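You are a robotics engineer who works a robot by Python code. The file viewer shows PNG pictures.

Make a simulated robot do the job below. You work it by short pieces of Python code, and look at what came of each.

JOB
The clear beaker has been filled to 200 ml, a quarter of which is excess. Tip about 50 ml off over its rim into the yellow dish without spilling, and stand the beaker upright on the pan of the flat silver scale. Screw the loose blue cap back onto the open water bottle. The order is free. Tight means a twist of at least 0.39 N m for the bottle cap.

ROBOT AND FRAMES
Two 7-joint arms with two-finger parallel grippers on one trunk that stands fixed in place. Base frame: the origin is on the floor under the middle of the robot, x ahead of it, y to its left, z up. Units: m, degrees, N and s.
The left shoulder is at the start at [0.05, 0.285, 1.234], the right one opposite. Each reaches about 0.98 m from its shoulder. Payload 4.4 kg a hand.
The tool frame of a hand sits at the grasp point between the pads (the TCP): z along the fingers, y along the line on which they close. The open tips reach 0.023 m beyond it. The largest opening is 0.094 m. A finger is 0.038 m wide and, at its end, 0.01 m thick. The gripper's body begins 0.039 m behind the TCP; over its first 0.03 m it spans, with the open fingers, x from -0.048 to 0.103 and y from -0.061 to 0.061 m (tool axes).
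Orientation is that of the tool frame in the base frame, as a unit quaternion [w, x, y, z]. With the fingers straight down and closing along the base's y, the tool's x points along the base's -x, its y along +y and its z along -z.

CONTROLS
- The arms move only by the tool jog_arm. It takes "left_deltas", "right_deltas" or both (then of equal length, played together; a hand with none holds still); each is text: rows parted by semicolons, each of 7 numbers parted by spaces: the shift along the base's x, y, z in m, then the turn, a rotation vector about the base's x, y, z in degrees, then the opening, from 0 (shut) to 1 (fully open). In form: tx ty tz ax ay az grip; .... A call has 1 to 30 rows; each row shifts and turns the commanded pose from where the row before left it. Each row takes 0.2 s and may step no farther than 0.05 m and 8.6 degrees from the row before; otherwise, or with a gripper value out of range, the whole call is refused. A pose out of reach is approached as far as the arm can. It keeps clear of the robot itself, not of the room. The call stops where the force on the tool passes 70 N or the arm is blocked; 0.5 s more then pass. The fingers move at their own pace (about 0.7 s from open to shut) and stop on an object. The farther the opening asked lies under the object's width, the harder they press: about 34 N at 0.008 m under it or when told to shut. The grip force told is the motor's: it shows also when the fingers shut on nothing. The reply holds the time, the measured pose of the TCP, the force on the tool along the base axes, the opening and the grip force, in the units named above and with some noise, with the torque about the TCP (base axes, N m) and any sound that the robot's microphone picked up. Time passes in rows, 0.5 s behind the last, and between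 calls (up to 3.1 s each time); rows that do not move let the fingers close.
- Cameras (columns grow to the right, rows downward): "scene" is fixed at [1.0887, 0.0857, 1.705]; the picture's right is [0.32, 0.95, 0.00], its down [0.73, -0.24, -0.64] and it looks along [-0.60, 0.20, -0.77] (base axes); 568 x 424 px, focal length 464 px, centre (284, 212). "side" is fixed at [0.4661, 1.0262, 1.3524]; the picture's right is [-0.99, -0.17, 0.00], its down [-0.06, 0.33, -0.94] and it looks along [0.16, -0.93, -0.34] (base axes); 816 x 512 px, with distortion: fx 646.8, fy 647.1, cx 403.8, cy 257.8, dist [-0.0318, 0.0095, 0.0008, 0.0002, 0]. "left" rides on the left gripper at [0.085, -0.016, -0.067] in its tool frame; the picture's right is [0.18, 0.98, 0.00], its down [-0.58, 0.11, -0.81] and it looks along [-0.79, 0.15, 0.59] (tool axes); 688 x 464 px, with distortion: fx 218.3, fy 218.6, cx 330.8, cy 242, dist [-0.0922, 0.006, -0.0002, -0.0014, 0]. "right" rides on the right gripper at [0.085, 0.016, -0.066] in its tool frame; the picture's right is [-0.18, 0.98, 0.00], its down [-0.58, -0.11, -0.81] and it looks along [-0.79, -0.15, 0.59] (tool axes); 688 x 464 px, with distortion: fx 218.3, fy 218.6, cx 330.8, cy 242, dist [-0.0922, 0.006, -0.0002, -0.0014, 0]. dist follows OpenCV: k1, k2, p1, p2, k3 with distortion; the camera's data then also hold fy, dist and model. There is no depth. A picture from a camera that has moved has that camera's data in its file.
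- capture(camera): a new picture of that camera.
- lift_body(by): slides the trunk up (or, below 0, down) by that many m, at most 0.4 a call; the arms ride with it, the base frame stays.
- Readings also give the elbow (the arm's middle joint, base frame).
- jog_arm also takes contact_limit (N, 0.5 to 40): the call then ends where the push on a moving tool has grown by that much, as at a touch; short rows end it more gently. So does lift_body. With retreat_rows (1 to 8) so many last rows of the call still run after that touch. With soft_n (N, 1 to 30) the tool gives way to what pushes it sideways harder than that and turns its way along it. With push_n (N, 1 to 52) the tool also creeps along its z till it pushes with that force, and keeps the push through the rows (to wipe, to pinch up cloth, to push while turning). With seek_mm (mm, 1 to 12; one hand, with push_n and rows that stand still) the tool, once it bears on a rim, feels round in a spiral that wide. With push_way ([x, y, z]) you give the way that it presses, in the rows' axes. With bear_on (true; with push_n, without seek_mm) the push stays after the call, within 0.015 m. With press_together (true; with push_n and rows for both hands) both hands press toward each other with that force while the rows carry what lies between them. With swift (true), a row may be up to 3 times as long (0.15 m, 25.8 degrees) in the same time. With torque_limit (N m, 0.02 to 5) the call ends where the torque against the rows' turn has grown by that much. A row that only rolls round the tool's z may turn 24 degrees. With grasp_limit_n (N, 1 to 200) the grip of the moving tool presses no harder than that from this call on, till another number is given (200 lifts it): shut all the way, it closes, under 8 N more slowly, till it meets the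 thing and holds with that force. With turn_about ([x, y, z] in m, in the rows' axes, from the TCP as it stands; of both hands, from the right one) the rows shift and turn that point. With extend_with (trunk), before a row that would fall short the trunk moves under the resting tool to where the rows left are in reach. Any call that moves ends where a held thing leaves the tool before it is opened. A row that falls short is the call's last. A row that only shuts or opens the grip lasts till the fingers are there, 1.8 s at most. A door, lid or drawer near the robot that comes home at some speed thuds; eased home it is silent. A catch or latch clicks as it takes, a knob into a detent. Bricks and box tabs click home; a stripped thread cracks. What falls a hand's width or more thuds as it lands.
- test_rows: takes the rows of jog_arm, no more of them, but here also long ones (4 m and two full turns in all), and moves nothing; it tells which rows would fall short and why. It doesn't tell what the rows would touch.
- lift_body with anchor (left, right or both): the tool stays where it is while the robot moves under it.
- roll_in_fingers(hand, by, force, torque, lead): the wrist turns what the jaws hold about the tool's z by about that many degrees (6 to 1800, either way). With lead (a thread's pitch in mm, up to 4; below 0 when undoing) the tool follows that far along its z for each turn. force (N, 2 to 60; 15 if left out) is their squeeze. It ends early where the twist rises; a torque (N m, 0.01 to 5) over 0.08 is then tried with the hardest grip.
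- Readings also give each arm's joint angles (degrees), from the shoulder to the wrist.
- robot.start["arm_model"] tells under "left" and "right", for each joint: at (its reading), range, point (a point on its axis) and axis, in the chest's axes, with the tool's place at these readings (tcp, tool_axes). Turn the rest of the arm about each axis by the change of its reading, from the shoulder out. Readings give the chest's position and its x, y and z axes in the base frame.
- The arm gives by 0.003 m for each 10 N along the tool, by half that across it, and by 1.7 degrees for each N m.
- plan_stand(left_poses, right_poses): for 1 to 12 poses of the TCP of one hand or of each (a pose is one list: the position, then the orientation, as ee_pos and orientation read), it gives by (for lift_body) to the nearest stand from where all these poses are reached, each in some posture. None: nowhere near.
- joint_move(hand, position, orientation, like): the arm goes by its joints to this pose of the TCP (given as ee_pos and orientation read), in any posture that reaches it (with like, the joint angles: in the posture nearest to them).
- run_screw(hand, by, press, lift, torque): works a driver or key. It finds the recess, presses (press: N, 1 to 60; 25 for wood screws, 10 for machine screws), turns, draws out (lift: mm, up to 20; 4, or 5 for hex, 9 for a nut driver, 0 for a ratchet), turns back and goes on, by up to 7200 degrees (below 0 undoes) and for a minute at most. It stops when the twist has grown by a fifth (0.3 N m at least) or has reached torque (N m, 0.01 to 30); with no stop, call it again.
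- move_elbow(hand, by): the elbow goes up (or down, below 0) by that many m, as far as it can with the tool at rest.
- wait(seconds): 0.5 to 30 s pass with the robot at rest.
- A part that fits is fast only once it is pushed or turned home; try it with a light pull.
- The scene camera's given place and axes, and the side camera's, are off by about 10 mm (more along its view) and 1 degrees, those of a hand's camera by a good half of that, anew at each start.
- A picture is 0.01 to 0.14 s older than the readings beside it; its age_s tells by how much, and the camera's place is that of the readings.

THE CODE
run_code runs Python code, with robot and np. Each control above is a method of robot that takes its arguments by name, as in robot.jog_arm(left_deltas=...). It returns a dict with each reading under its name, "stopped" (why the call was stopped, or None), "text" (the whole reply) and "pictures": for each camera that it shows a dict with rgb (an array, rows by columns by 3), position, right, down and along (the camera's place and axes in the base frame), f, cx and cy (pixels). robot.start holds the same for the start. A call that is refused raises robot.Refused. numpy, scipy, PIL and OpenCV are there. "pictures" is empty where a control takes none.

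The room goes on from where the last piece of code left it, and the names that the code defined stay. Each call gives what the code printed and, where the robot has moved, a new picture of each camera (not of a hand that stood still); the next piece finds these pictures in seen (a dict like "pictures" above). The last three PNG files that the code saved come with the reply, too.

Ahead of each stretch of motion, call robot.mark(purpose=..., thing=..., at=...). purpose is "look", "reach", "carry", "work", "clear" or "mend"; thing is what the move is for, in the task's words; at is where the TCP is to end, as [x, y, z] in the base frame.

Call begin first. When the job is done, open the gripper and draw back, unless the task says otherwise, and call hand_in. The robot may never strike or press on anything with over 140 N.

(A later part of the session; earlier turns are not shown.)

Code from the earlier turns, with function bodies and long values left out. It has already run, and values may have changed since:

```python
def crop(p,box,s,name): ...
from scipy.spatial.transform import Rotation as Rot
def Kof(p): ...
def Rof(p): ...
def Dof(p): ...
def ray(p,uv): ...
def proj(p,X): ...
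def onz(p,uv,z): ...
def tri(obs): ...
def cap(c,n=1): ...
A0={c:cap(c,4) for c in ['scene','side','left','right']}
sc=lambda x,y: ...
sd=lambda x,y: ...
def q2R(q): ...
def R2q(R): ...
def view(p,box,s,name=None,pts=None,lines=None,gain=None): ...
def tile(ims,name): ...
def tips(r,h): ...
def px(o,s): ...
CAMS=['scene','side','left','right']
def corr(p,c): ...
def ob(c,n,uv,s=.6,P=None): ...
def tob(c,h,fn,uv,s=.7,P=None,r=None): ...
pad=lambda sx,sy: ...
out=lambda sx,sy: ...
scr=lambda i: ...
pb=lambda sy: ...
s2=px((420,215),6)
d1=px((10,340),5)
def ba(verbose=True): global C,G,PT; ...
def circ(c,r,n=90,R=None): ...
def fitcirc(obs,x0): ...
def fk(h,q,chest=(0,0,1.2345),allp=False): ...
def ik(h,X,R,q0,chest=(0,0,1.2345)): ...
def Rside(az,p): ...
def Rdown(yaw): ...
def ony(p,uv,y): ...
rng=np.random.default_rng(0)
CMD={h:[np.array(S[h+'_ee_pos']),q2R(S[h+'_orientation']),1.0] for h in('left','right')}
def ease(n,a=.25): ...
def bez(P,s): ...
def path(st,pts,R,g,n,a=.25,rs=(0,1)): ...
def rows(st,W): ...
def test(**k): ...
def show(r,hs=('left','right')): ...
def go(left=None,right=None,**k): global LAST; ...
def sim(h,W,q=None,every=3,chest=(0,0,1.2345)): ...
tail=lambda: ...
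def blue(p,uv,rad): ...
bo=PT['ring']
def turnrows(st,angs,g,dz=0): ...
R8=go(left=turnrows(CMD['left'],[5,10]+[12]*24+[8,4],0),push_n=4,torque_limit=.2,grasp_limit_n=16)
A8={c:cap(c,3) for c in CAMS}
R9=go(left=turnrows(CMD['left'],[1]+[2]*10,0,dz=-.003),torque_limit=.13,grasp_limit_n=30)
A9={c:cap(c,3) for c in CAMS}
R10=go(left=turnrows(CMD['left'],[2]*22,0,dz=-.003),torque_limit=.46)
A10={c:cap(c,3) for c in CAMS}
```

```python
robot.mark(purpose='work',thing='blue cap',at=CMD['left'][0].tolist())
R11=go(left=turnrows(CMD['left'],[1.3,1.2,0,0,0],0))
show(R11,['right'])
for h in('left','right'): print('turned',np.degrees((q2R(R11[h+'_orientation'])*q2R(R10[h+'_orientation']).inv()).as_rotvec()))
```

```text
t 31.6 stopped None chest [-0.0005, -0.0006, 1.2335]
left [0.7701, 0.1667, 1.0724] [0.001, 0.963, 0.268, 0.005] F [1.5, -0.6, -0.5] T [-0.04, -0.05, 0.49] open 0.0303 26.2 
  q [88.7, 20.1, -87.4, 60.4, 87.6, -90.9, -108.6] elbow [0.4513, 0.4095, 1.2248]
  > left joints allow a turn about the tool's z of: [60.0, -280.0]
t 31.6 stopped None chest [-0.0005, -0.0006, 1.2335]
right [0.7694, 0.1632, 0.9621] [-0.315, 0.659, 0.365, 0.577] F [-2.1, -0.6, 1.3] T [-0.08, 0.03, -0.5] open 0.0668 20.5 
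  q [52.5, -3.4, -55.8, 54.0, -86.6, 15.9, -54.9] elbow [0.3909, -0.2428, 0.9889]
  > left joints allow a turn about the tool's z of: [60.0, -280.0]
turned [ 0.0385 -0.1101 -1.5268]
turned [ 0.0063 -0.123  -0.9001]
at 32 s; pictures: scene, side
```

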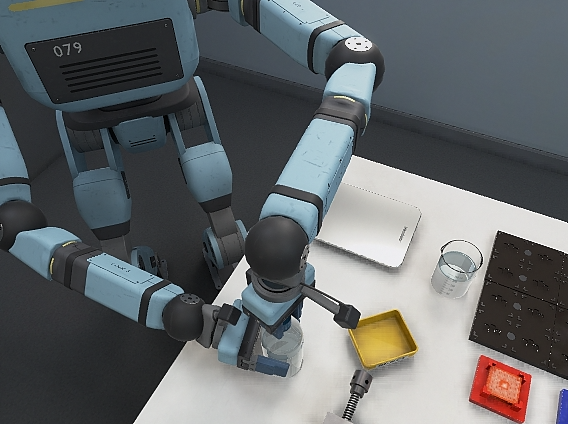

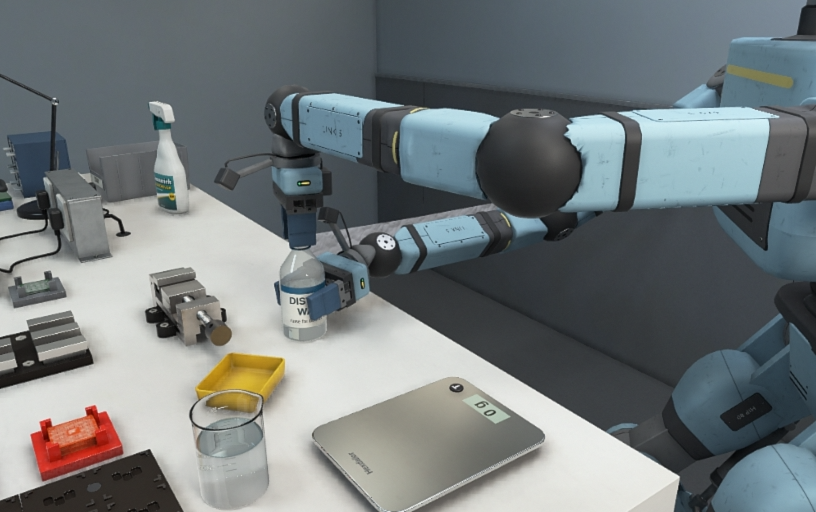

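```python
B={c:corr(A0[c],C[c]) for c in CAMS}
rim=fitcirc([(B['scene'],[s2(*u) for u in [(250,151),(310,172),(360,222),(375,275),(350,327),(290,346),(220,334),(165,296)]]),(B['side'],[d1(*u) for u in [(902,380),(925,318),(980,277),(1050,254),(930,424),(1030,450),(1130,437),(1200,408),(1245,365)]])],[.72,.52,.99,.035]);print('rim',rim)
wat=fitcirc([(B['scene'],[s2(*u) for u in [(200,216),(260,229),(315,275),(260,401),(200,392),(145,355),(114,295)]]),(B['side'],[d1(*u) for u in [(932,520),(965,570),(1050,588),(1150,575),(1230,530),(1265,470),(1230,415),(1140,386),(1030,408)]])],[.72,.52,.96,.033]);print('water',wat)
bc=rim[0]
sp=tri([(B['scene'],s2(127,208)),(B['side'],d1(1258,277)),(corr(A10['right'],C['right']),px((170,0),5)(76,214))]);print(sp,np.degrees(np.arctan2(*(sp[0]-bc[:3])[[1,0]])))
SC=np.array([onz(B['scene'],sc(*u),.918) for u in [(520,72),(895,198),(800,442),(392,284)]]);print(SC,SC.mean(0))
DC=np.mean([PT[k] for k in('dA','dB','dC','dD')],0);print(DC)
def vol(t,R=.0333,H=.0925):
    x=np.linspace(-R,R,2001);h=np.clip(H-(R-x)*np.tan(np.radians(t)),0,None);return np.sum(2*np.sqrt(np.clip(R*R-x*x,0,None))*h)*(x[1]-x[0])*1e6
print([(t,round(vol(t),1)) for t in range(42,60,2)])
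RG=Rside(-41,12);g0=np.array([*bc[:2],.955])-RG.apply([0,0,.008])
seenq=[]
for k in range(14):
    q0=np.r_[np.array([55,35,-75,85])+rng.normal(0,6,4),rng.uniform(-150,150),rng.uniform(-60,60),rng.uniform(-150,150)]
    q,e=ik('left',g0,RG,q0);q,e=ik('left',g0,RG,np.r_[55,35,-75,85,q[4:]])
    if e<1: print(q.round(0),fk('left',q,allp=True)[2][3])
view(A10['right'],(135,20,245,135),9,'a.png')
```

```text
rim (array([0.7312, 0.5176, 0.9943, 0.0351]), np.float64(0.35908296620204194))
water (array([0.7312, 0.5178, 0.9612, 0.033 ]), np.float64(0.3879886552692816))
(array([0.7288, 0.4797, 0.997 ]), [0.0178, 0.0205, 0.0326]) -93.64364797525563
[[0.4082 0.4003 0.918 ]
 [0.5623 0.5541 0.918 ]
 [0.6835 0.4345 0.918 ]
 [0.5273 0.2804 0.918 ]] [0.5453 0.4173 0.918 ]
[0.7981 0.3395 0.9242]
[(42, np.float64(217.8)), (44, np.float64(210.2)), (46, np.float64(202.1)), (48, np.float64(193.4)), (50, np.float64(184.0)), (52, np.float64(173.8)), (54, np.float64(162.6)), (56, np.float64(150.5)), (58, np.float64(138.1))]
[  71.   63.  -97.   70. -163.  -35.   62.] [0.2455 0.6506 1.1639]
[  52.   62.  -67.   70.  -10.   34. -102.] [0.2232 0.6466 1.1076]
[  71.   63.  -97.   70. -163.  -35.   62.] [0.2455 0.6506 1.1639]
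[ 38.  57. -41.  70. -35.  38. -87.] [0.2099 0.6284 1.0519]
[ 40.  58. -46.  70. -29.  37. -90.] [0.212  0.6335 1.0638]
[  65.   63.  -88.   70.    9.   34. -113.] [0.2382 0.6509 1.1478]
[ 29.  48. -20.  70. 122. -45. 104.] [0.2066 0.5923 0.9939]
[ 46.  61. -58.  70. 162. -35.  83.] [0.2179 0.6422 1.0895]
[  71.   63.  -97.   70. -163.  -35.   62.] [0.2455 0.6506 1.1639]
[ 44.  60. -53.  70. 157. -36.  86.] [0.2151 0.6389 1.0785]
[ 31.  51. -26.  70. 129. -43. 101.] [0.2062 0.6052 1.0112]
[ 47.  61. -59.  70. -17.  35. -97.] [0.2183 0.6427 1.0911]
[  75.   63. -104.   70. -157.  -36.   58.] [0.2515 0.6494 1.176 ]
at 32 s; pictures: a.png
```

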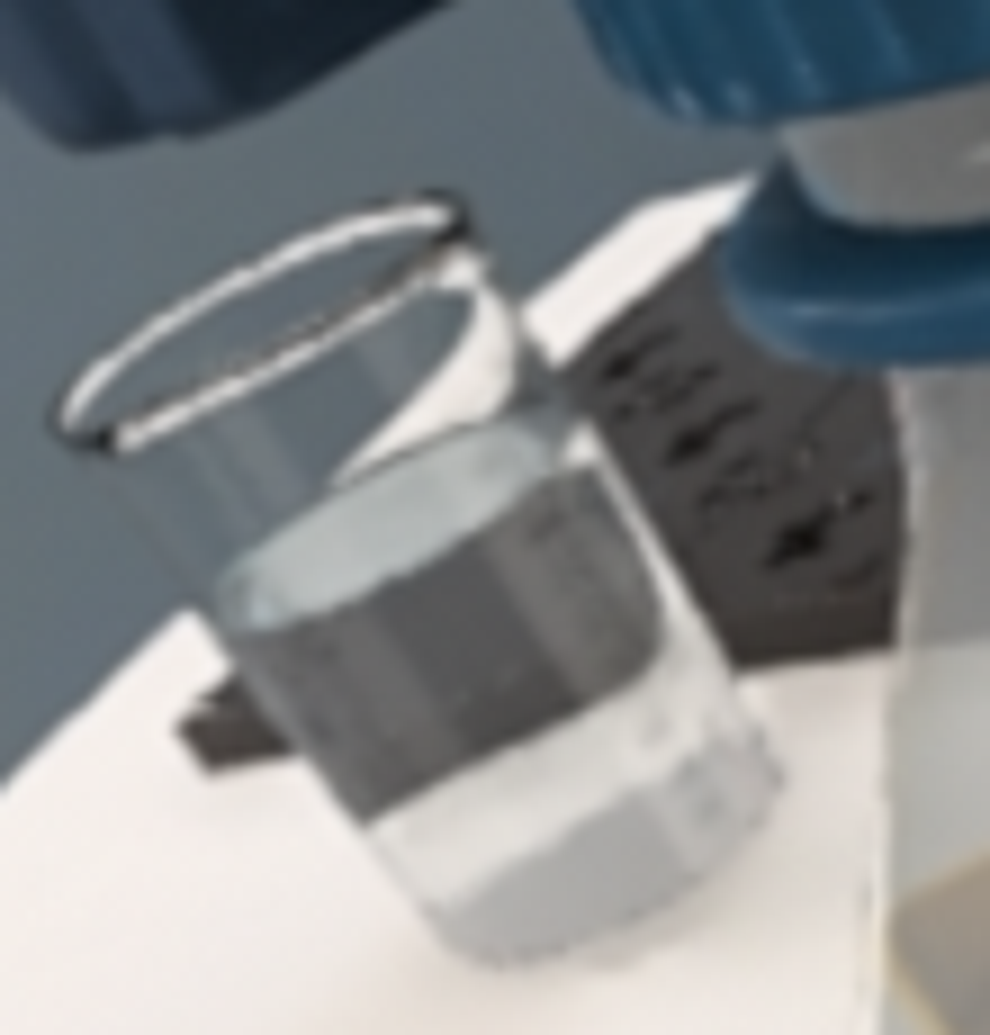

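```python
sl=[CMD['left'][0],CMD['left'][1],.5]
WL=[[sl[0],sl[1],.5]]*2;WL+=path(sl,[sl[0]+[0,0,.07],sl[0]+[0,.0,.1],[.75,.25,1.18]],None,1.,10,a=.35)
CMD['right']=[np.array(R10['right_ee_pos']),q2R(R10['right_orientation']),0.]
sr=CMD['right'];z_=sr[1].apply([0,0,1])
WR=[sr]*2+[[sr[0],sr[1],1.]]*2;WR+=path(WR[-1],[sr[0]-z_*.1,sr[0]-z_*.13,sr[0]-z_*.16+[-.03,0,.03]],None,1.,8,a=.4)
t=test(left=WL,right=WR);print(t)
if 'every row' in t:
    robot.mark(purpose='clear',thing='blue cap and water bottle',at=WL[-1][0].tolist())
    R12=go(left=WL,right=WR);A12={c:cap(c,3) for c in CAMS}
    B12={c:corr(A12[c],C[c]) for c in CAMS}
    tile([view(A12['side'],(270,215,340,280),12),view(A12['right'],(300,0,460,160),5)],'a.png')
    q1=np.array(R12['left_joint angles'])
    pre=g0-RG.apply([0,0,.12])+[0,0,.06]
    q,e=ik('left',pre,RG,np.array([45,60,-55,85,-20,40,-95.]));print(q,e)
    for s in np.linspace(0,1,11):
        x,r,P=fk('left',q1+(q-q1)*s,allp=True);print('   ',x,r.apply([0,0,1]).round(2),P[3].round(2))
```

```text
every row is in reach
t 34.8 stopped None chest [-0.0003, -0.0006, 1.2342]
left [0.7499, 0.2504, 1.1808] [0.001, 0.966, 0.26, 0.004] F [0.1, -0.3, 0.4] T [0.01, -0.01, -0.01] open 0.0925 0.0 
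  q [96.0, 29.5, -84.9, 66.5, 91.3, -99.1, -112.6] elbow [0.4223, 0.476, 1.275]
right [0.655, 0.03, 1.0149] [-0.32, 0.657, 0.369, 0.574] F [-0.1, 0.0, -0.1] T [0.01, -0.02, 0.0] open 0.0936 0.0 
  q [42.1, 19.8, -52.8, 94.6, -122.1, 23.5, -12.5] elbow [0.3288, -0.4133, 0.9475]
  > left joints allow a turn about the tool's z of: [60.0, -280.0]
  > right joints allow a turn about the tool's z of: [140.0, -220.0]
[ 40.3211  77.8568 -52.1721  81.5941 -11.6027  38.8197 -94.7924] 0.014813273812070548
    [0.7501 0.2511 1.1796] [ 0.01  0.   -1.  ] [0.42 0.47 1.28]
    [0.7886 0.2981 1.1383] [ 0.24 -0.03 -0.97] [0.41 0.51 1.24]
    [0.8183 0.3518 1.1074] [ 0.47 -0.03 -0.88] [0.39 0.54 1.21]
    [0.8362 0.4084 1.0868] [ 0.66  0.   -0.75] [0.36 0.56 1.18]
    [0.8409 0.463  1.0759] [ 0.81  0.03 -0.58] [0.33 0.59 1.16]
    [0.8323 0.5109 1.0722] [ 0.91  0.02 -0.4 ] [0.3  0.61 1.14]
    [0.8115 0.5482 1.0724] [ 0.97 -0.04 -0.24] [0.26 0.63 1.13]
    [0.7802 0.5734 1.0725] [ 0.98 -0.15 -0.11] [0.23 0.65 1.13]
    [0.74   0.5876 1.0685] [ 0.95 -0.31 -0.06] [0.19 0.67 1.14]
    [0.692  0.5946 1.0581] [ 0.87 -0.48 -0.09] [0.16 0.68 1.15]
    [0.6367 0.5997 1.0416] [ 0.74 -0.64 -0.21] [0.13 0.69 1.16]
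at 35 s; pictures: scene, right, left, side, a.png
```

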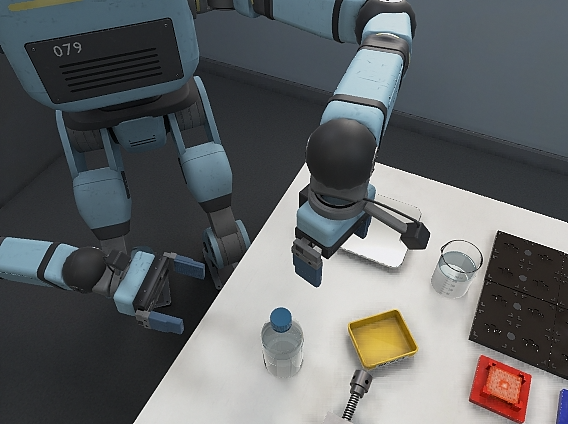

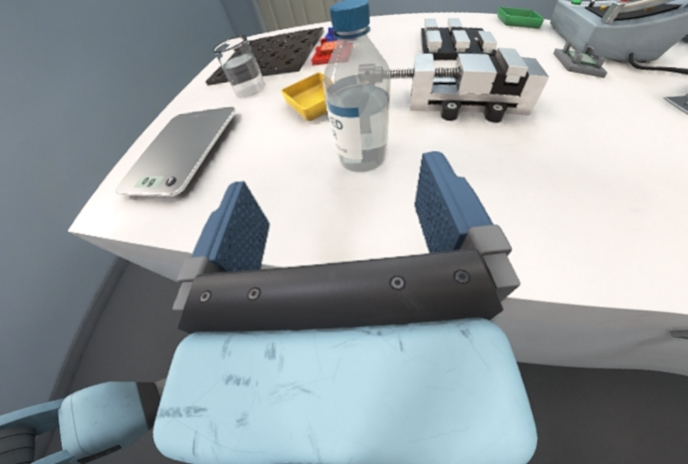

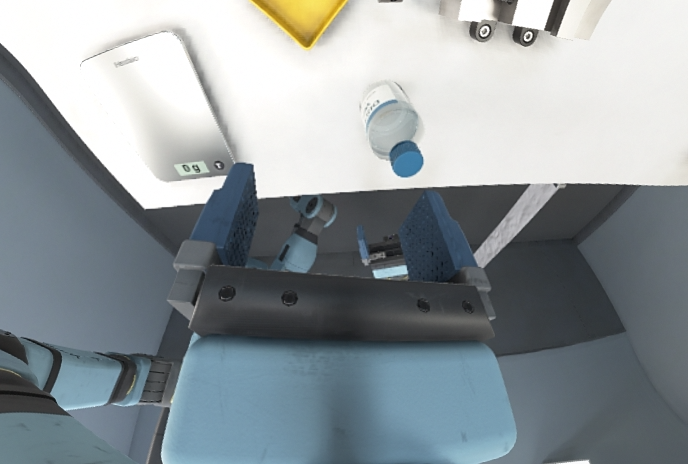

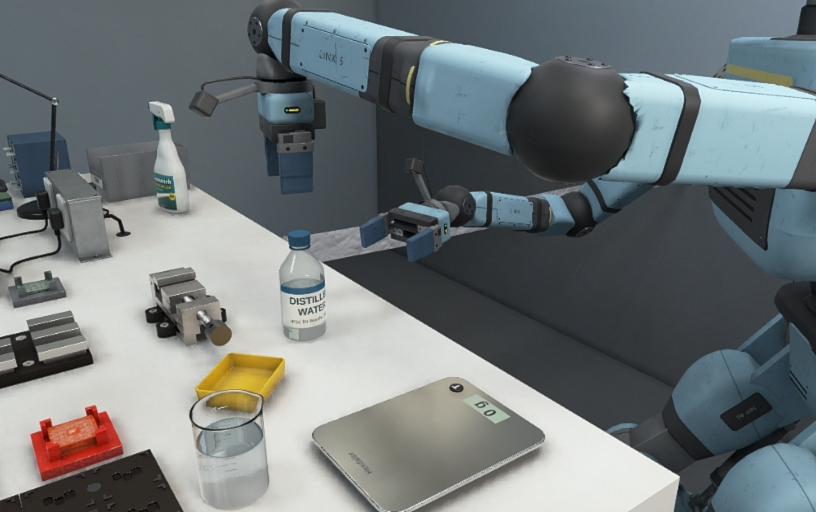

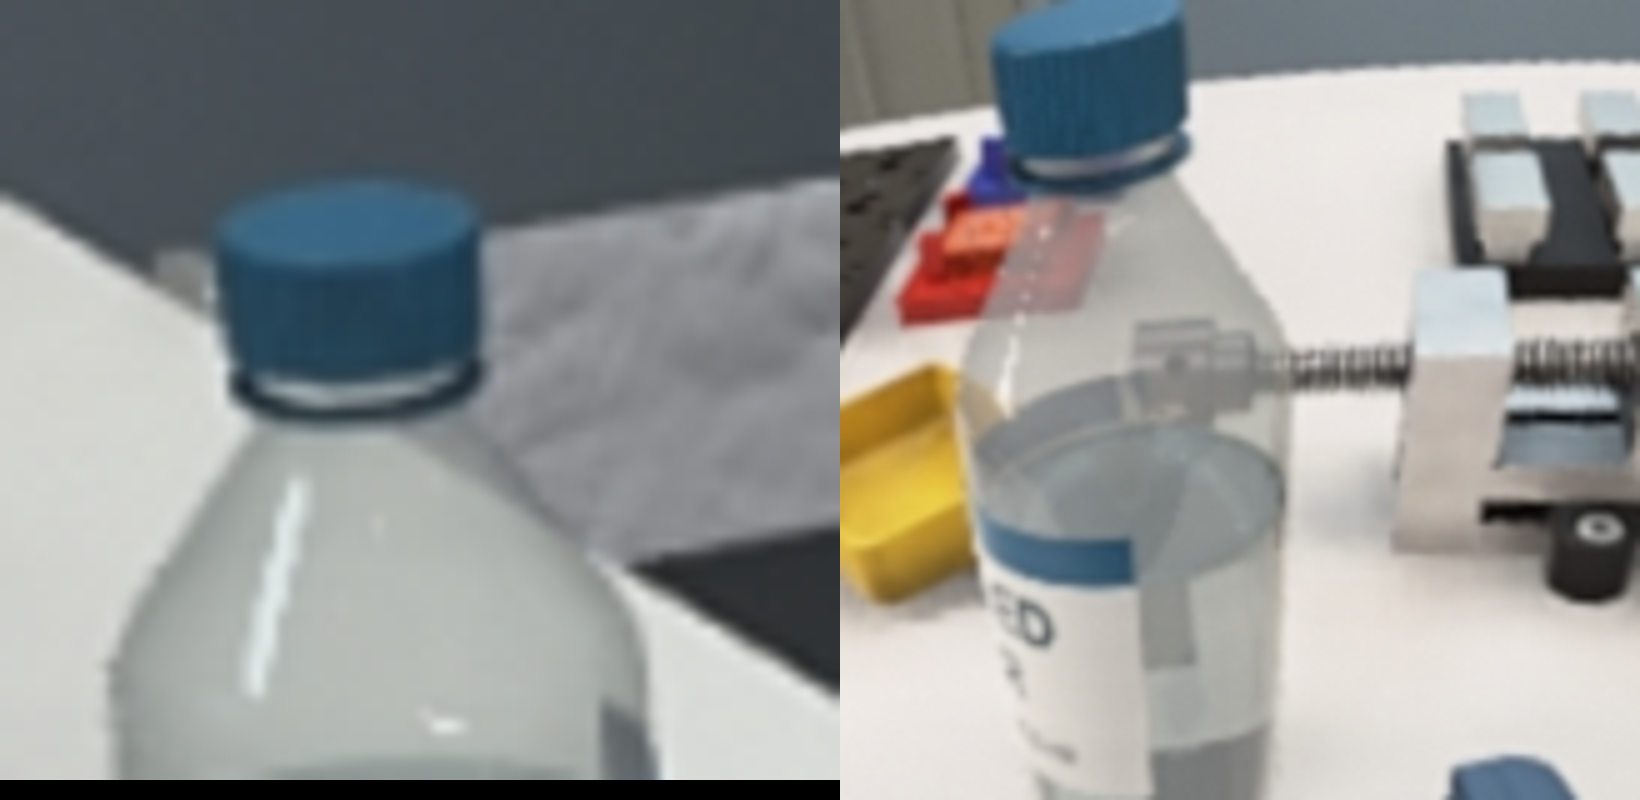

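```python
g0=np.array([*bc[:2],.955])-RG.apply([0,0,.009])
pre=g0-RG.apply([0,0,.10])+[0,0,.095]
q,e=ik('left',pre,RG,np.array([35,55,-30,85,-40,45,-80.]));print(pre,q,e)
T_=[fk('left',q1+(q-q1)*s,allp=True) for s in np.linspace(0,1,11)]
for x,r,P in T_: print('   ',x,r.apply([0,0,1]).round(2),P[3].round(2))
if e<1 and min(t[0][2] for t in T_)>1.068:
    robot.mark(purpose='reach',thing='clear beaker',at=g0.tolist())
    R13=LAST=robot.joint_move(hand='left',position=pre.tolist(),orientation=R2q(RG),like=q.tolist());show(R13,['left'])
    CMD['left']=[pre,RG,1.]
    A13={c:cap(c,3) for c in CAMS};B13={c:corr(A13[c],C[c]) for c in CAMS}
    L=[circ(bc[:3],bc[3]),circ([*bc[:2],.9],.035),circ(wat[0][:3],wat[0][3])]
    tile([view(B13['left'],(270,90,420,260),5,lines=L),view(B13['left'],(270,90,420,260),5)],'a.png')
```

```text
[0.6507 0.5875 1.0727] [ 26.5477  71.0211 -25.6992  82.587  -35.2394  41.4176 -76.2323] 0.015642433808016734
    [0.7501 0.2511 1.1796] [ 0.01  0.   -1.  ] [0.42 0.47 1.28]
    [0.7928 0.2903 1.1403] [ 0.27 -0.04 -0.96] [0.41 0.5  1.23]
    [0.8267 0.3393 1.1139] [ 0.52 -0.04 -0.86] [0.39 0.53 1.19]
    [0.8478 0.3944 1.1001] [ 0.72 -0.   -0.69] [0.37 0.55 1.16]
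    [0.8534 0.4499 1.0971] [ 0.87  0.03 -0.48] [0.34 0.58 1.13]
    [0.8435 0.4991 1.1016] [ 0.96  0.03 -0.27] [0.3  0.6  1.11]
    [0.8201 0.5369 1.109 ] [ 1.   -0.03 -0.07] [0.27 0.62 1.1 ]
    [0.7865 0.561  1.1135] [ 0.99 -0.16  0.05] [0.23 0.64 1.09]
    [0.7459 0.5734 1.1101] [ 0.94 -0.33  0.08] [0.19 0.65 1.09]
    [0.7003 0.5797 1.096 ] [ 0.86 -0.51 -0.01] [0.16 0.67 1.1 ]
    [0.6507 0.5875 1.0727] [ 0.74 -0.64 -0.21] [0.13 0.68 1.11]
t 38.7 stopped None chest [-0.0002, -0.0004, 1.2335]
left [0.6517, 0.5872, 1.0733] [0.219, 0.727, -0.271, 0.591] F [0.2, -0.4, 0.2] T [0.07, -0.01, 0.01] open 0.0925 0.1 
  q [26.9, 71.2, -26.3, 82.6, -34.5, 41.1, -76.8] elbow [0.1317, 0.6814, 1.1132]
at 39 s; pictures: scene, left, side, a.png
```

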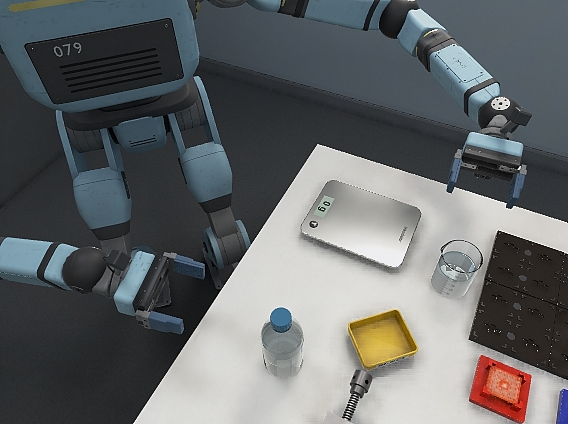

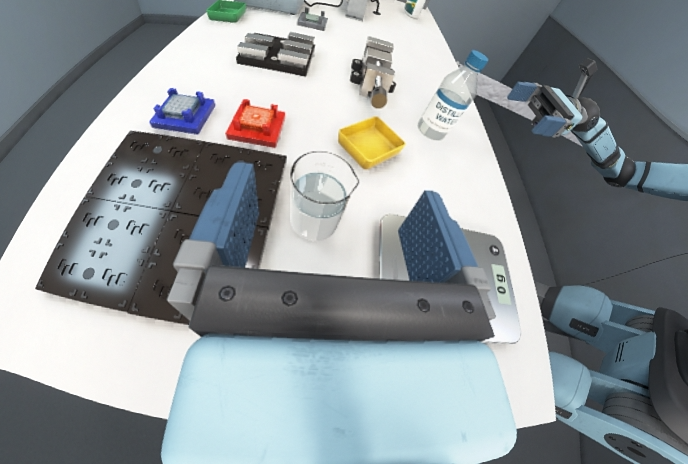

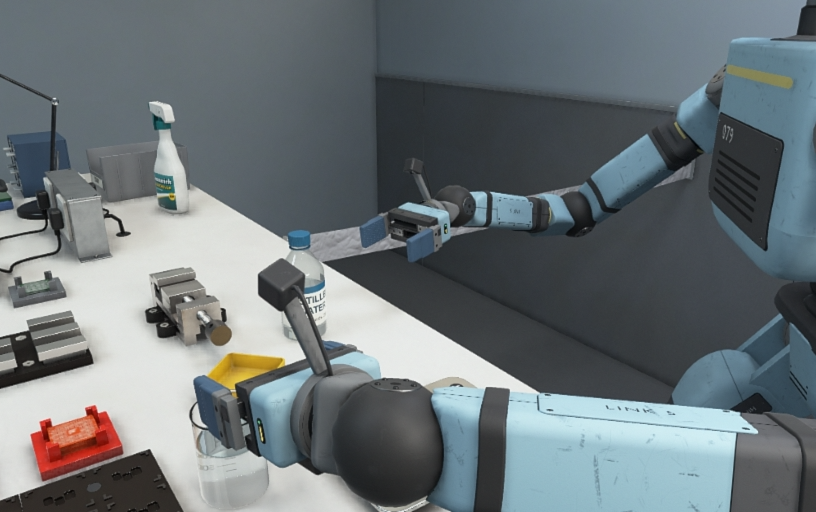

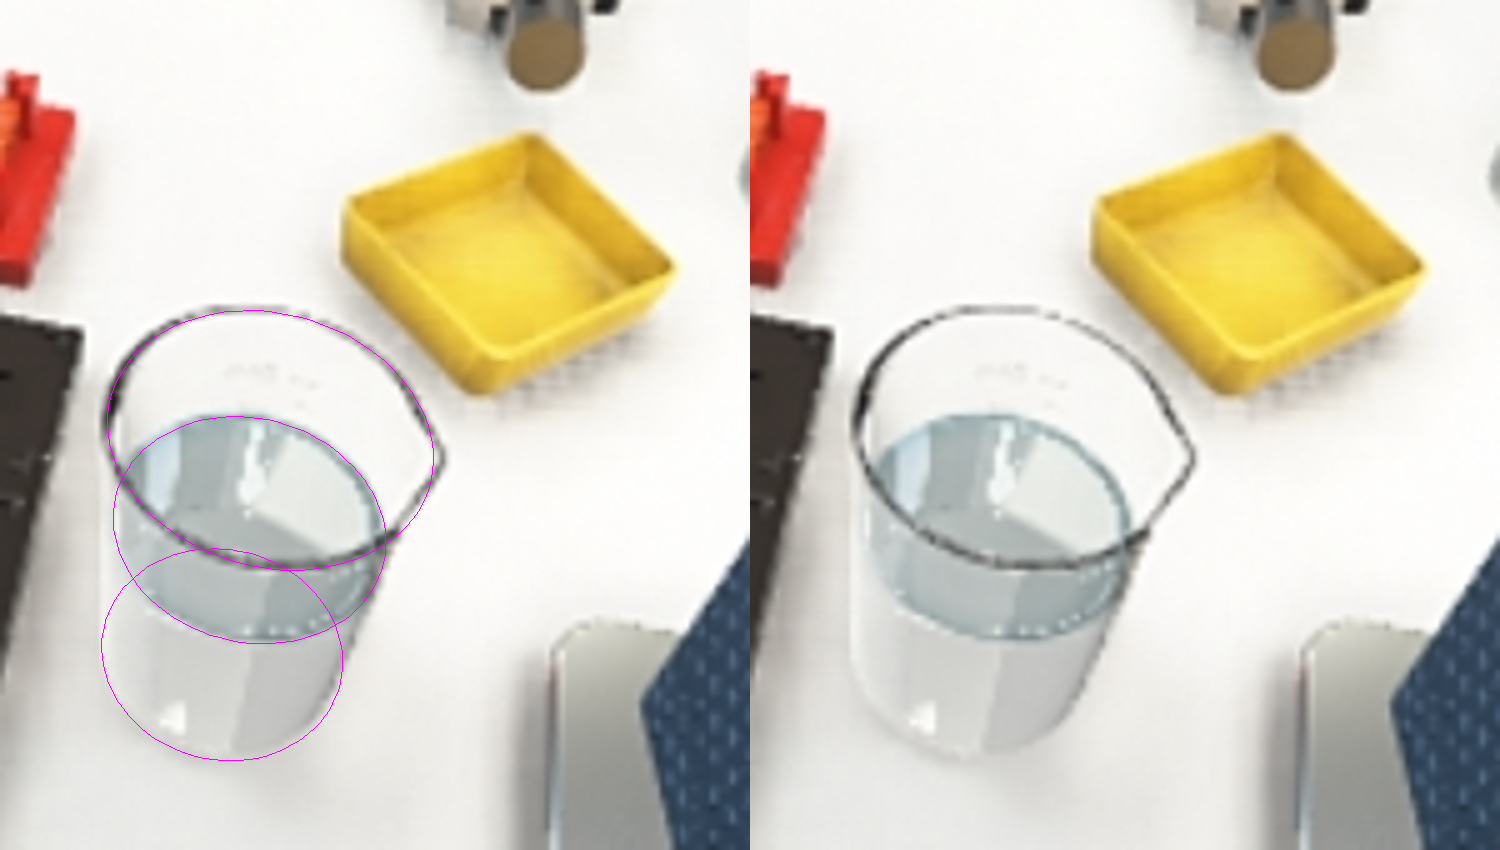

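```python
f=px((270,90),5)
sp=onz(B13['left'],f(444,459),bc[2]);print(sp,np.degrees(np.arctan2(*(sp-bc[:3])[[1,0]])),np.linalg.norm(sp-bc[:3]))
print([onz(B13['left'],f(*u),.924) for u in [(677,268),(535,135),(343,205),(497,360)]])
AZ=-42;RG=Rside(AZ,12);g0=np.array([*bc[:2],.955])-RG.apply([0,0,.009])
ax=np.array([np.cos(np.radians(AZ)),np.sin(np.radians(AZ)),0]);sdir=np.array([ax[1],-ax[0],0])
lipT=RG.inv().apply(bc[:3]+sdir*.037-g0)
def pourpose(th,lip,g=0.):
    R=Rot.from_rotvec(ax*np.radians(th))*RG;return [np.array(lip)-R.apply(lipT),R,g]
lip0=np.array([*(DC-sdir*.012)[:2],.985])
WA=path(CMD['left'],[g0-ax*.10+[0,0,.03],g0-ax*.07+[0,0,.01],g0],RG,1.,10,a=.35)
PL=np.array([.555,.427,.918]);gpl=g0+PL-[*bc[:2],.9]
W2=[[g0+[0,0,.05],RG,0],pourpose(0,lip0+[0,0,.055]),pourpose(30,lip0+[0,0,.02]),pourpose(46,lip0),pourpose(62,lip0-[0,0,.008]),pourpose(0,lip0+[0,0,.055]),[gpl+[0,0,.03],RG,0],[gpl,RG,0],[gpl-ax*.1+[0,0,.03],RG,1]]
print(test(left=WA+W2));sim('left',WA+W2,every=1)
```

```text
[0.7062 0.4896 0.9943] -131.69583245974238 0.03750441430300147
[array([0.7592, 0.291 , 0.924 ]), array([0.838 , 0.2894, 0.924 ]), array([0.8401, 0.3866, 0.924 ]), array([0.7594, 0.3875, 0.924 ])]
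every row is in reach
0 [0.6507 0.5877 1.0675] [ 27.  71. -26.  82. -34.  41. -77.] 0.0 [0.13 0.68 1.11]
1 [0.6511 0.5878 1.053 ] [ 26.  70. -26.  81. -34.  41. -79.] 0.0 [0.13 0.68 1.11]
2 [0.6528 0.5868 1.0321] [ 25.  68. -26.  80. -34.  42. -81.] 0.0 [0.13 0.67 1.09]
3 [0.6572 0.5833 1.0096] [ 24.  66. -26.  78. -34.  42. -83.] 0.0 [0.14 0.67 1.08]
4 [0.6659 0.5759 0.9894] [ 25.  64. -27.  76. -36.  42. -84.] 0.0 [0.15 0.66 1.07]
5 [0.6792 0.5642 0.9745] [ 27.  61. -29.  74. -37.  42. -85.] 0.0 [0.16 0.65 1.05]
6 [0.6951 0.55   0.9653] [ 30.  58. -31.  72. -39.  42. -84.] 0.0 [0.18 0.64 1.04]
7 [0.7102 0.5365 0.9601] [ 32.  56. -32.  71. -41.  42. -84.] 0.0 [0.19 0.63 1.04]
8 [0.7208 0.5269 0.9576] [ 34.  55. -34.  69. -42.  41. -83.] 0.0 [0.2  0.62 1.03]
9 [0.7246 0.5235 0.9569] [ 35.  54. -34.  69. -42.  41. -83.] 0.0 [0.21 0.62 1.03]
10 [0.7246 0.5235 1.0069] [ 38.  57. -35.  73. -44.  40. -77.] 0.0 [0.21 0.63 1.06]
11 [0.8243 0.3818 1.0026] [ 52.  42. -47.  64. -55.  32. -70.] 0.0 [0.31 0.55 1.04]
12 [0.8335 0.392  0.9911] [ 48.  39. -41.  64. -61.  28. -97.] 0.0 [0.31 0.54 1.02]
13 [0.8347 0.3934 0.9856] [  45.   38.  -37.   64.  -64.   26. -114.] 0.0 [0.3  0.53 1.01]
14 [0.8333 0.3917 0.9921] [  43.   36.  -33.   66.  -66.   24. -130.] 0.0 [0.3  0.52 0.99]
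15 [0.8243 0.3818 1.0026] [ 52.  42. -47.  64. -55.  32. -70.] 0.1 [0.31 0.55 1.04]
16 [0.5485 0.4329 1.0049] [ -4.  70. -10. 111. -44.  20. -73.] 0.1 [0.06 0.68 1.09]
17 [0.5485 0.4329 0.9749] [ -5.  66. -11. 109. -45.  21. -76.] 0.0 [0.06 0.67 1.06]
18 [0.4741 0.4998 1.0049] [-32.  61.  23. 113. -47.  34. -74.] 0.0 [-0.04  0.65  1.06]
at 39 s; pictures: scene, side
```

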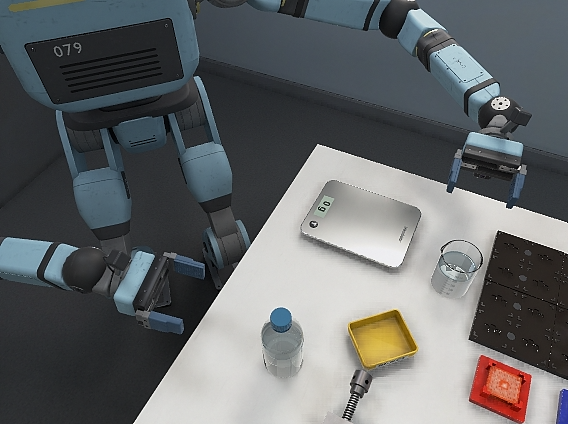

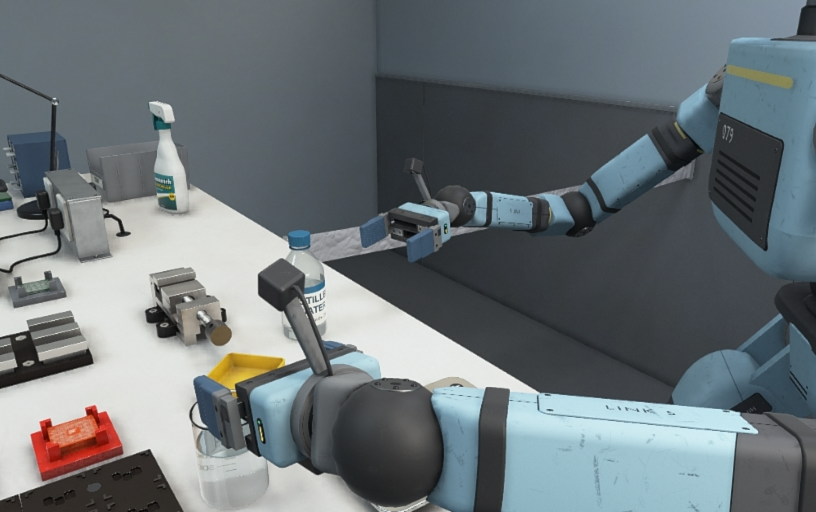

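```python
robot.mark(purpose='reach',thing='clear beaker',at=g0.tolist())
R14=go(left=WA)
e=RG.inv().apply(np.array(R14['left_ee_pos'])-g0);print(e)
if R14['stopped'] is None and np.abs(e).max()<.003:
    R15=go(left=[[g0,RG,0.]],grasp_limit_n=18)
A15={c:cap(c,3) for c in CAMS};B15={c:corr(A15[c],C[c]) for c in CAMS}
L=[circ(bc[:3],bc[3]),circ(wat[0][:3],wat[0][3])]
tile([view(B15['left'],(190,70,490,300),3,lines=L),view(B15['scene'],(410,200,520,310),6,lines=L)],'a.png')
```

```text
t 41.2 stopped None chest [-0.0003, -0.0005, 1.2335]
left [0.7252, 0.5216, 0.9576] [0.226, 0.725, -0.28, 0.587] F [-0.2, 0.6, -0.8] T [-0.02, -0.02, 0.0] open 0.0925 0.0 
  q [34.4, 53.9, -33.3, 69.2, -43.0, 41.5, -82.7] elbow [0.2077, 0.6175, 1.0305]
  > left joints allow a turn about the tool's z of: [100.0, -300.0]
[0.0011 0.001  0.0015]
t 42.5 stopped None chest [-0.0003, -0.0005, 1.2335]
left [0.7252, 0.5218, 0.9577] [0.225, 0.726, -0.279, 0.587] F [1.5, 0.3, 0.3] T [0.04, -0.01, -0.04] open 0.073 16.6 
  q [34.4, 53.9, -33.4, 69.2, -43.0, 41.5, -82.7] elbow [0.2077, 0.6175, 1.0305]
  > left joints allow a turn about the tool's z of: [100.0, -300.0]
at 43 s; pictures: scene, left, side, a.png
```

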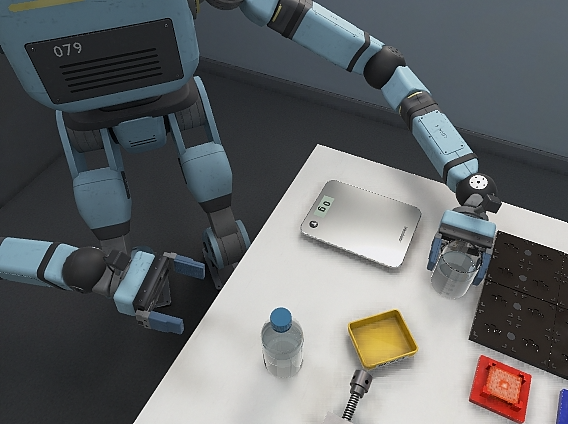

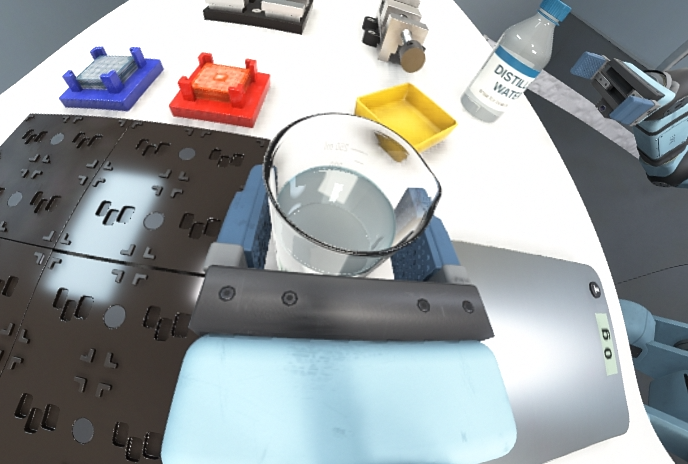

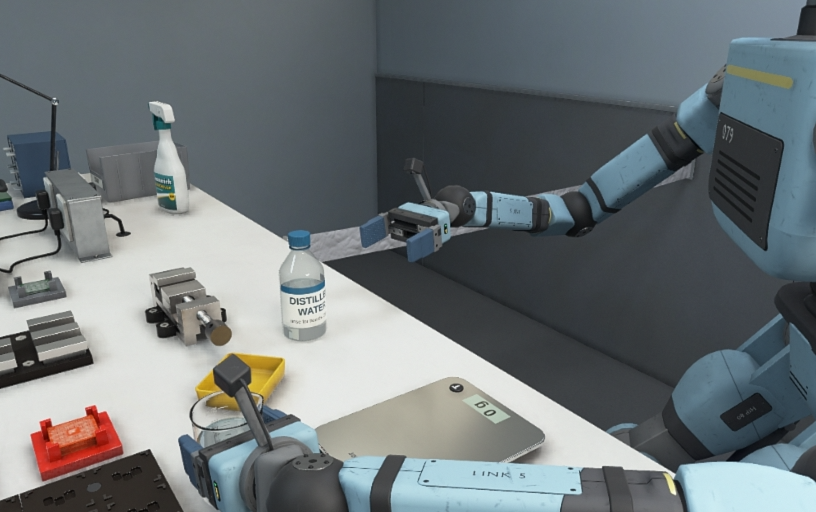

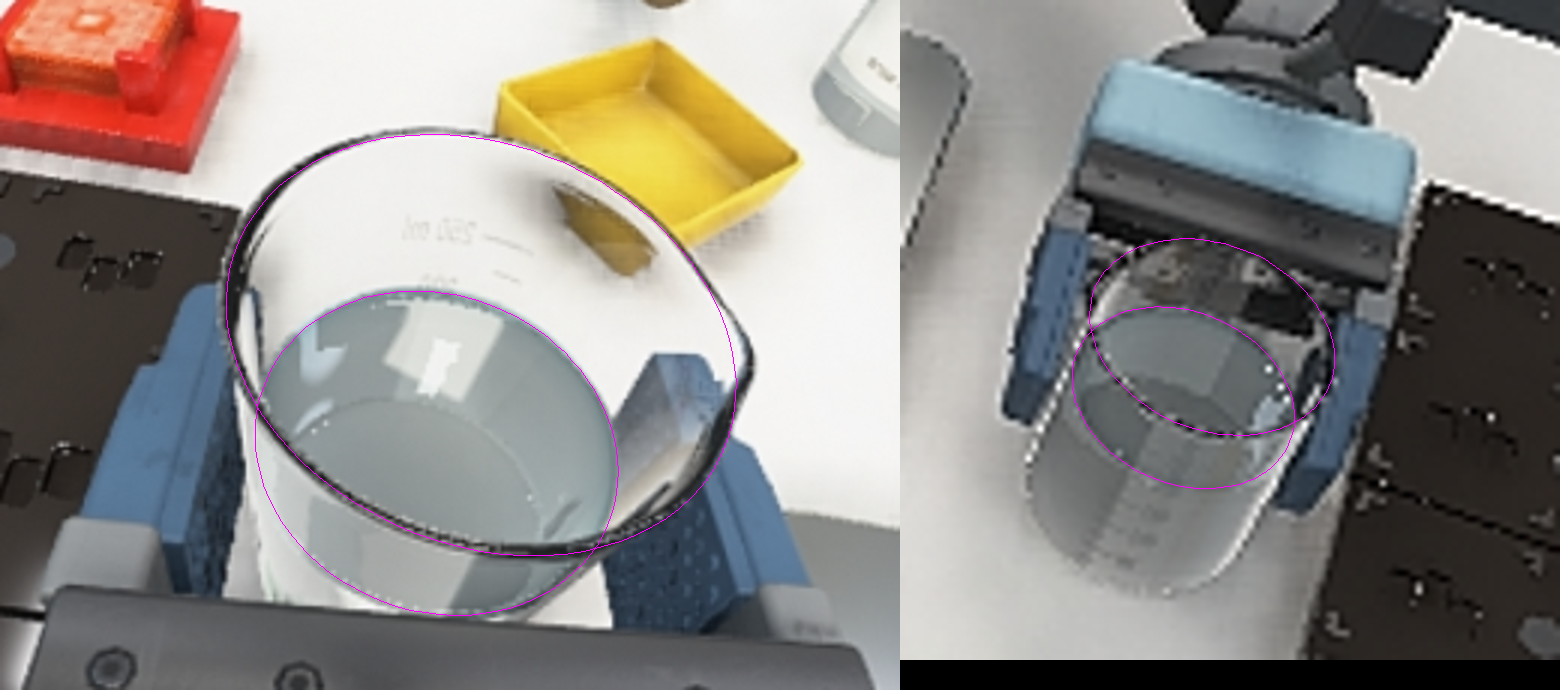

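```python
Rg=q2R(R15['left_orientation']);Xg=np.array(R15['left_ee_pos'])
def oncyl(p,uv,c,r):
    o,d=ray(p,uv);oc=o[:2]-c[:2];a=d[:2]@d[:2];b=oc@d[:2];t=(-b+np.sqrt(b*b-a*(oc@oc-r*r)))/a;return o+t*d
f=px((190,70),3)
print([oncyl(B15['left'],f(*u),bc,.0335) for u in[(507,243),(507,277),(500,312),(520,141)]])
tile([view(B15['left'],(300,105,400,205),9,gain=(120,255)),view(A0['scene'],(425,235,490,305),12,gain=(110,230))],'a.png')
pts=np.vstack([circ([*bc[:2],z],.0365,37) for z in np.linspace(.9,.995,20)]);BP=RG.inv().apply(pts-g0)
box=lambda x,y,z:np.array([[a,b,c] for a in np.linspace(*x,5) for b in np.linspace(*y,9) for c in np.linspace(*z,7)])
HP=np.vstack([box((-.019,.019),(-.047,.047),(0,.023)),box((-.019,.019),(-.052,.052),(-.03,.003)),box((-.02,.02),(-.056,.056),(-.05,-.028)),box((-.029,.029),(-.053,.053),(-.095,-.039)),box((-.048,-.03),(-.02,.02),(-.08,-.044)),box((-.042,.042),(-.042,.042),(-.2,-.1))])
ALL=np.vstack([BP,HP])
def clear(w):
    P=w[0]+w[1].apply(ALL);ind=(abs(P[:,0]-DC[0])<.048)&(abs(P[:,1]-DC[1])<.056)
    fl=np.where(ind,.9245,.9);fl=np.where((P[:,0]+P[:,1]<1.125)&(P[:,0]-P[:,1]<.255),.918,fl);fl=np.where((P[:,0]+P[:,1]>1.325)&(P[:,0]-P[:,1]<.36),.91,fl)
    return (P[:,2]-fl).min()
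DC=np.array([.7987,.339,.924])
for off in(.012,.02):
    print(off,[(t,round(1-clear(pourpose(t,[*(DC-sdir*off)[:2],1.])),4)) for t in(0,10,20,30,40,46,50,56,60)])
```

```text
[array([0.7504, 0.4902, 0.9765]), array([0.7485, 0.4889, 0.9689]), array([0.7473, 0.4882, 0.9596]), array([0.7534, 0.4926, 0.9964])]
0.012 [(0, np.float64(1.0188)), (10, np.float64(1.0172)), (20, np.float64(1.0129)), (30, np.float64(1.0059)), (40, np.float64(0.9925)), (46, np.float64(0.9792)), (50, np.float64(0.9724)), (56, np.float64(0.9686)), (60, np.float64(0.9658))]
0.02 [(0, np.float64(1.0188)), (10, np.float64(1.0172)), (20, np.float64(1.0129)), (30, np.float64(1.0059)), (40, np.float64(0.9811)), (46, np.float64(0.9746)), (50, np.float64(0.9724)), (56, np.float64(0.9686)), (60, np.float64(0.9658))]
at 43 s; pictures: a.png
```

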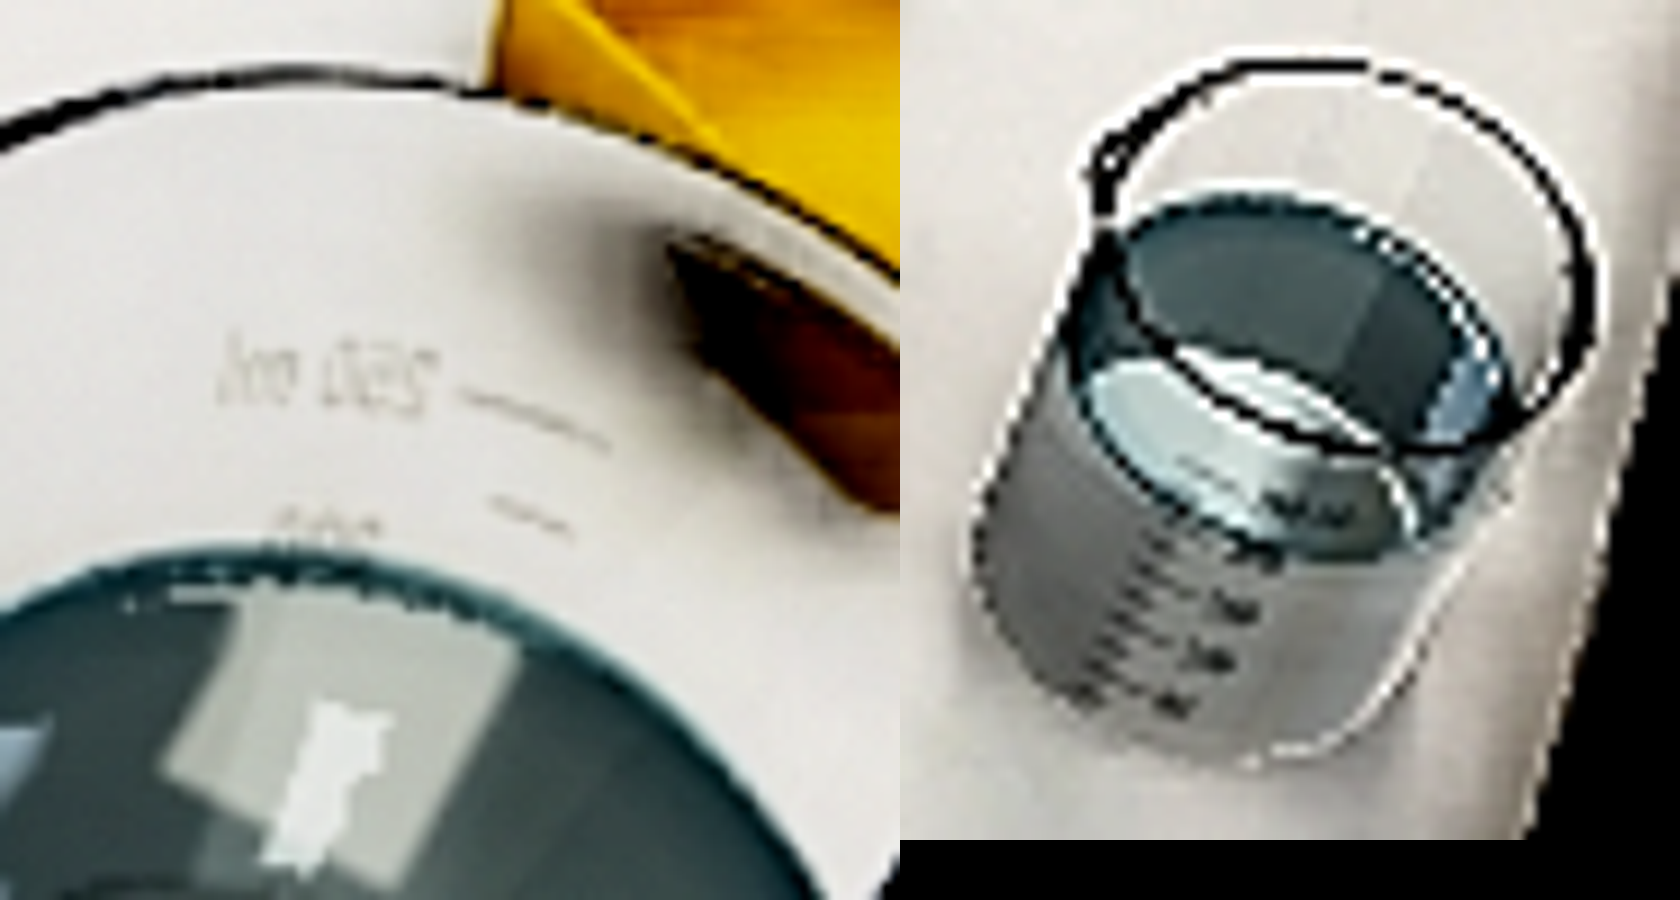

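```python
LXY=(DC-sdir*.014)[:2]
lipz=lambda t:np.interp(t,[0,20,30,38,46,50,56,60],[1.032,1.025,1.016,1.003,.986,.981,.977,.974])
l0=g0+RG.apply(lipT);l1=np.array([*LXY,lipz(38)])
n=22;W=[]
sm=lambda x:(lambda y:y*y*(3-2*y))(np.clip(x,0,1))
for i in range(1,n+1):
    u=i/n;th=38*sm((u-.42)/.58);s=sm((u-.06)/.76)
    z=l0[2]+(lipz(th)-l0[2])*sm(u/.3)
    W.append(pourpose(th,[*(l0+(l1-l0)*s)[:2],z]))
print([round(clear(w),3) for w in W]);t=test(left=W);print(t)
if 'every row' in t and min(clear(w) for w in W[2:])>.004:
    robot.mark(purpose='carry',thing='clear beaker',at=W[-1][0].tolist())
    R16=go(left=W)
    R16=LAST=robot.wait(seconds=2);print(R16['text'])
    A16={c:cap(c,3) for c in CAMS};B16={c:corr(A16[c],C[c]) for c in CAMS}
def bpose(r):
    R=q2R(r['left_orientation'])*Rg.inv();return R,np.array(r['left_ee_pos'])+R.apply(np.array([*bc[:2],.9027])-Xg)
def waterline(r,ml,Rr=.033):
    R,o=bpose(r);n=R.inv().apply([0,0,1]);g=np.linspace(-Rr,Rr,301);x,y=np.meshgrid(g,g);m=x*x+y*y<=Rr*Rr
    from scipy.optimize import brentq
    d=brentq(lambda d:np.clip((d-n[0]*x[m]-n[1]*y[m])/n[2],0,None).mean()*np.pi*Rr*Rr*1e6-ml,-.05,.2)
    c=circ([0,0,0],Rr);c[:,2]=np.clip((d-c[:,:2]@n[:2])/n[2],0,None);return o+R.apply(c)
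def rimline(r):
    R,o=bpose(r);return o+R.apply(circ([0,0,bc[2]-.9027],bc[3]))
tilt=lambda r:np.degrees(np.arccos(bpose(r)[0].apply([0,0,1])[2]))
print(tilt(R16));L=[rimline(R16),waterline(R16,200)]
tile([view(B16['left'],(250,90,490,300),4,lines=L),view(B16['scene'],(330,280,450,400),6,lines=L)],'a.png')
```

```text
[np.float64(0.002), np.float64(0.008), np.float64(0.016), np.float64(0.025), np.float64(0.032), np.float64(0.037), np.float64(0.038), np.float64(0.038), np.float64(0.038), np.float64(0.038), np.float64(0.037), np.float64(0.012), np.float64(0.011), np.float64(0.011), np.float64(0.011), np.float64(0.012), np.float64(0.011), np.float64(0.01), np.float64(0.008), np.float64(0.006), np.float64(0.009), np.float64(0.008)]
every row is in reach
t 47.3 stopped None chest [-0.0, -0.0003, 1.2335]
left [0.8353, 0.394, 0.9948] [-0.022, 0.613, -0.453, 0.647] F [0.2, 0.0, -2.5] T [0.0, 0.05, -0.02] open 0.073 16.5 
  q [47.2, 38.6, -38.8, 64.3, -63.9, 27.4, -103.6] elbow [0.3074, 0.5354, 1.0139]
  > left joints allow a turn about the tool's z of: [70.0, -350.0]
t: 49.5
left_ee_pos: [0.8357, 0.3941, 0.9949]
left_orientation: [-0.024, 0.613, -0.456, 0.645]
left_contact_force: [0.9, 0.9, -3.2]
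left_mean force: [0.06, -0.12, -2.89]
left_wrist_torque: [-0.01, 0.06, -0.03]
left_opening: 0.073
left_finger_force: 17.1
left_joint angles: [47.4, 38.7, -39.1, 64.3, -64.2, 27.4, -103.6]
left_elbow: [0.3095, 0.5386, 1.0146]
right_ee_pos: [0.6554, 0.0301, 1.0146]
right_orientation: [-0.32, 0.657, 0.369, 0.574]
right_contact_force: [-0.2, -0.1, 0.8]
right_mean force: [0.01, -0.3, 0.11]
right_wrist_torque: [-0.02, -0.01, 0.01]
right_opening: 0.0936
right_finger_force: 0.2
right_joint angles: [42.2, 19.8, -53.0, 94.7, -122.2, 23.4, -12.2]
right_elbow: [0.3276, -0.4121, 0.9486]
trunk travel left (down, up): [-0.313, 0.25]
chest position: [0.0001, -0.0003, 1.2335]
chest axes: [[1.0, 0.0, -0.0004], [0.0, 1.0, -0.0002], [0.0004, 0.0002, 1.0]]
38.083789959084136
at 49 s; pictures: scene, left, side, a.png
```

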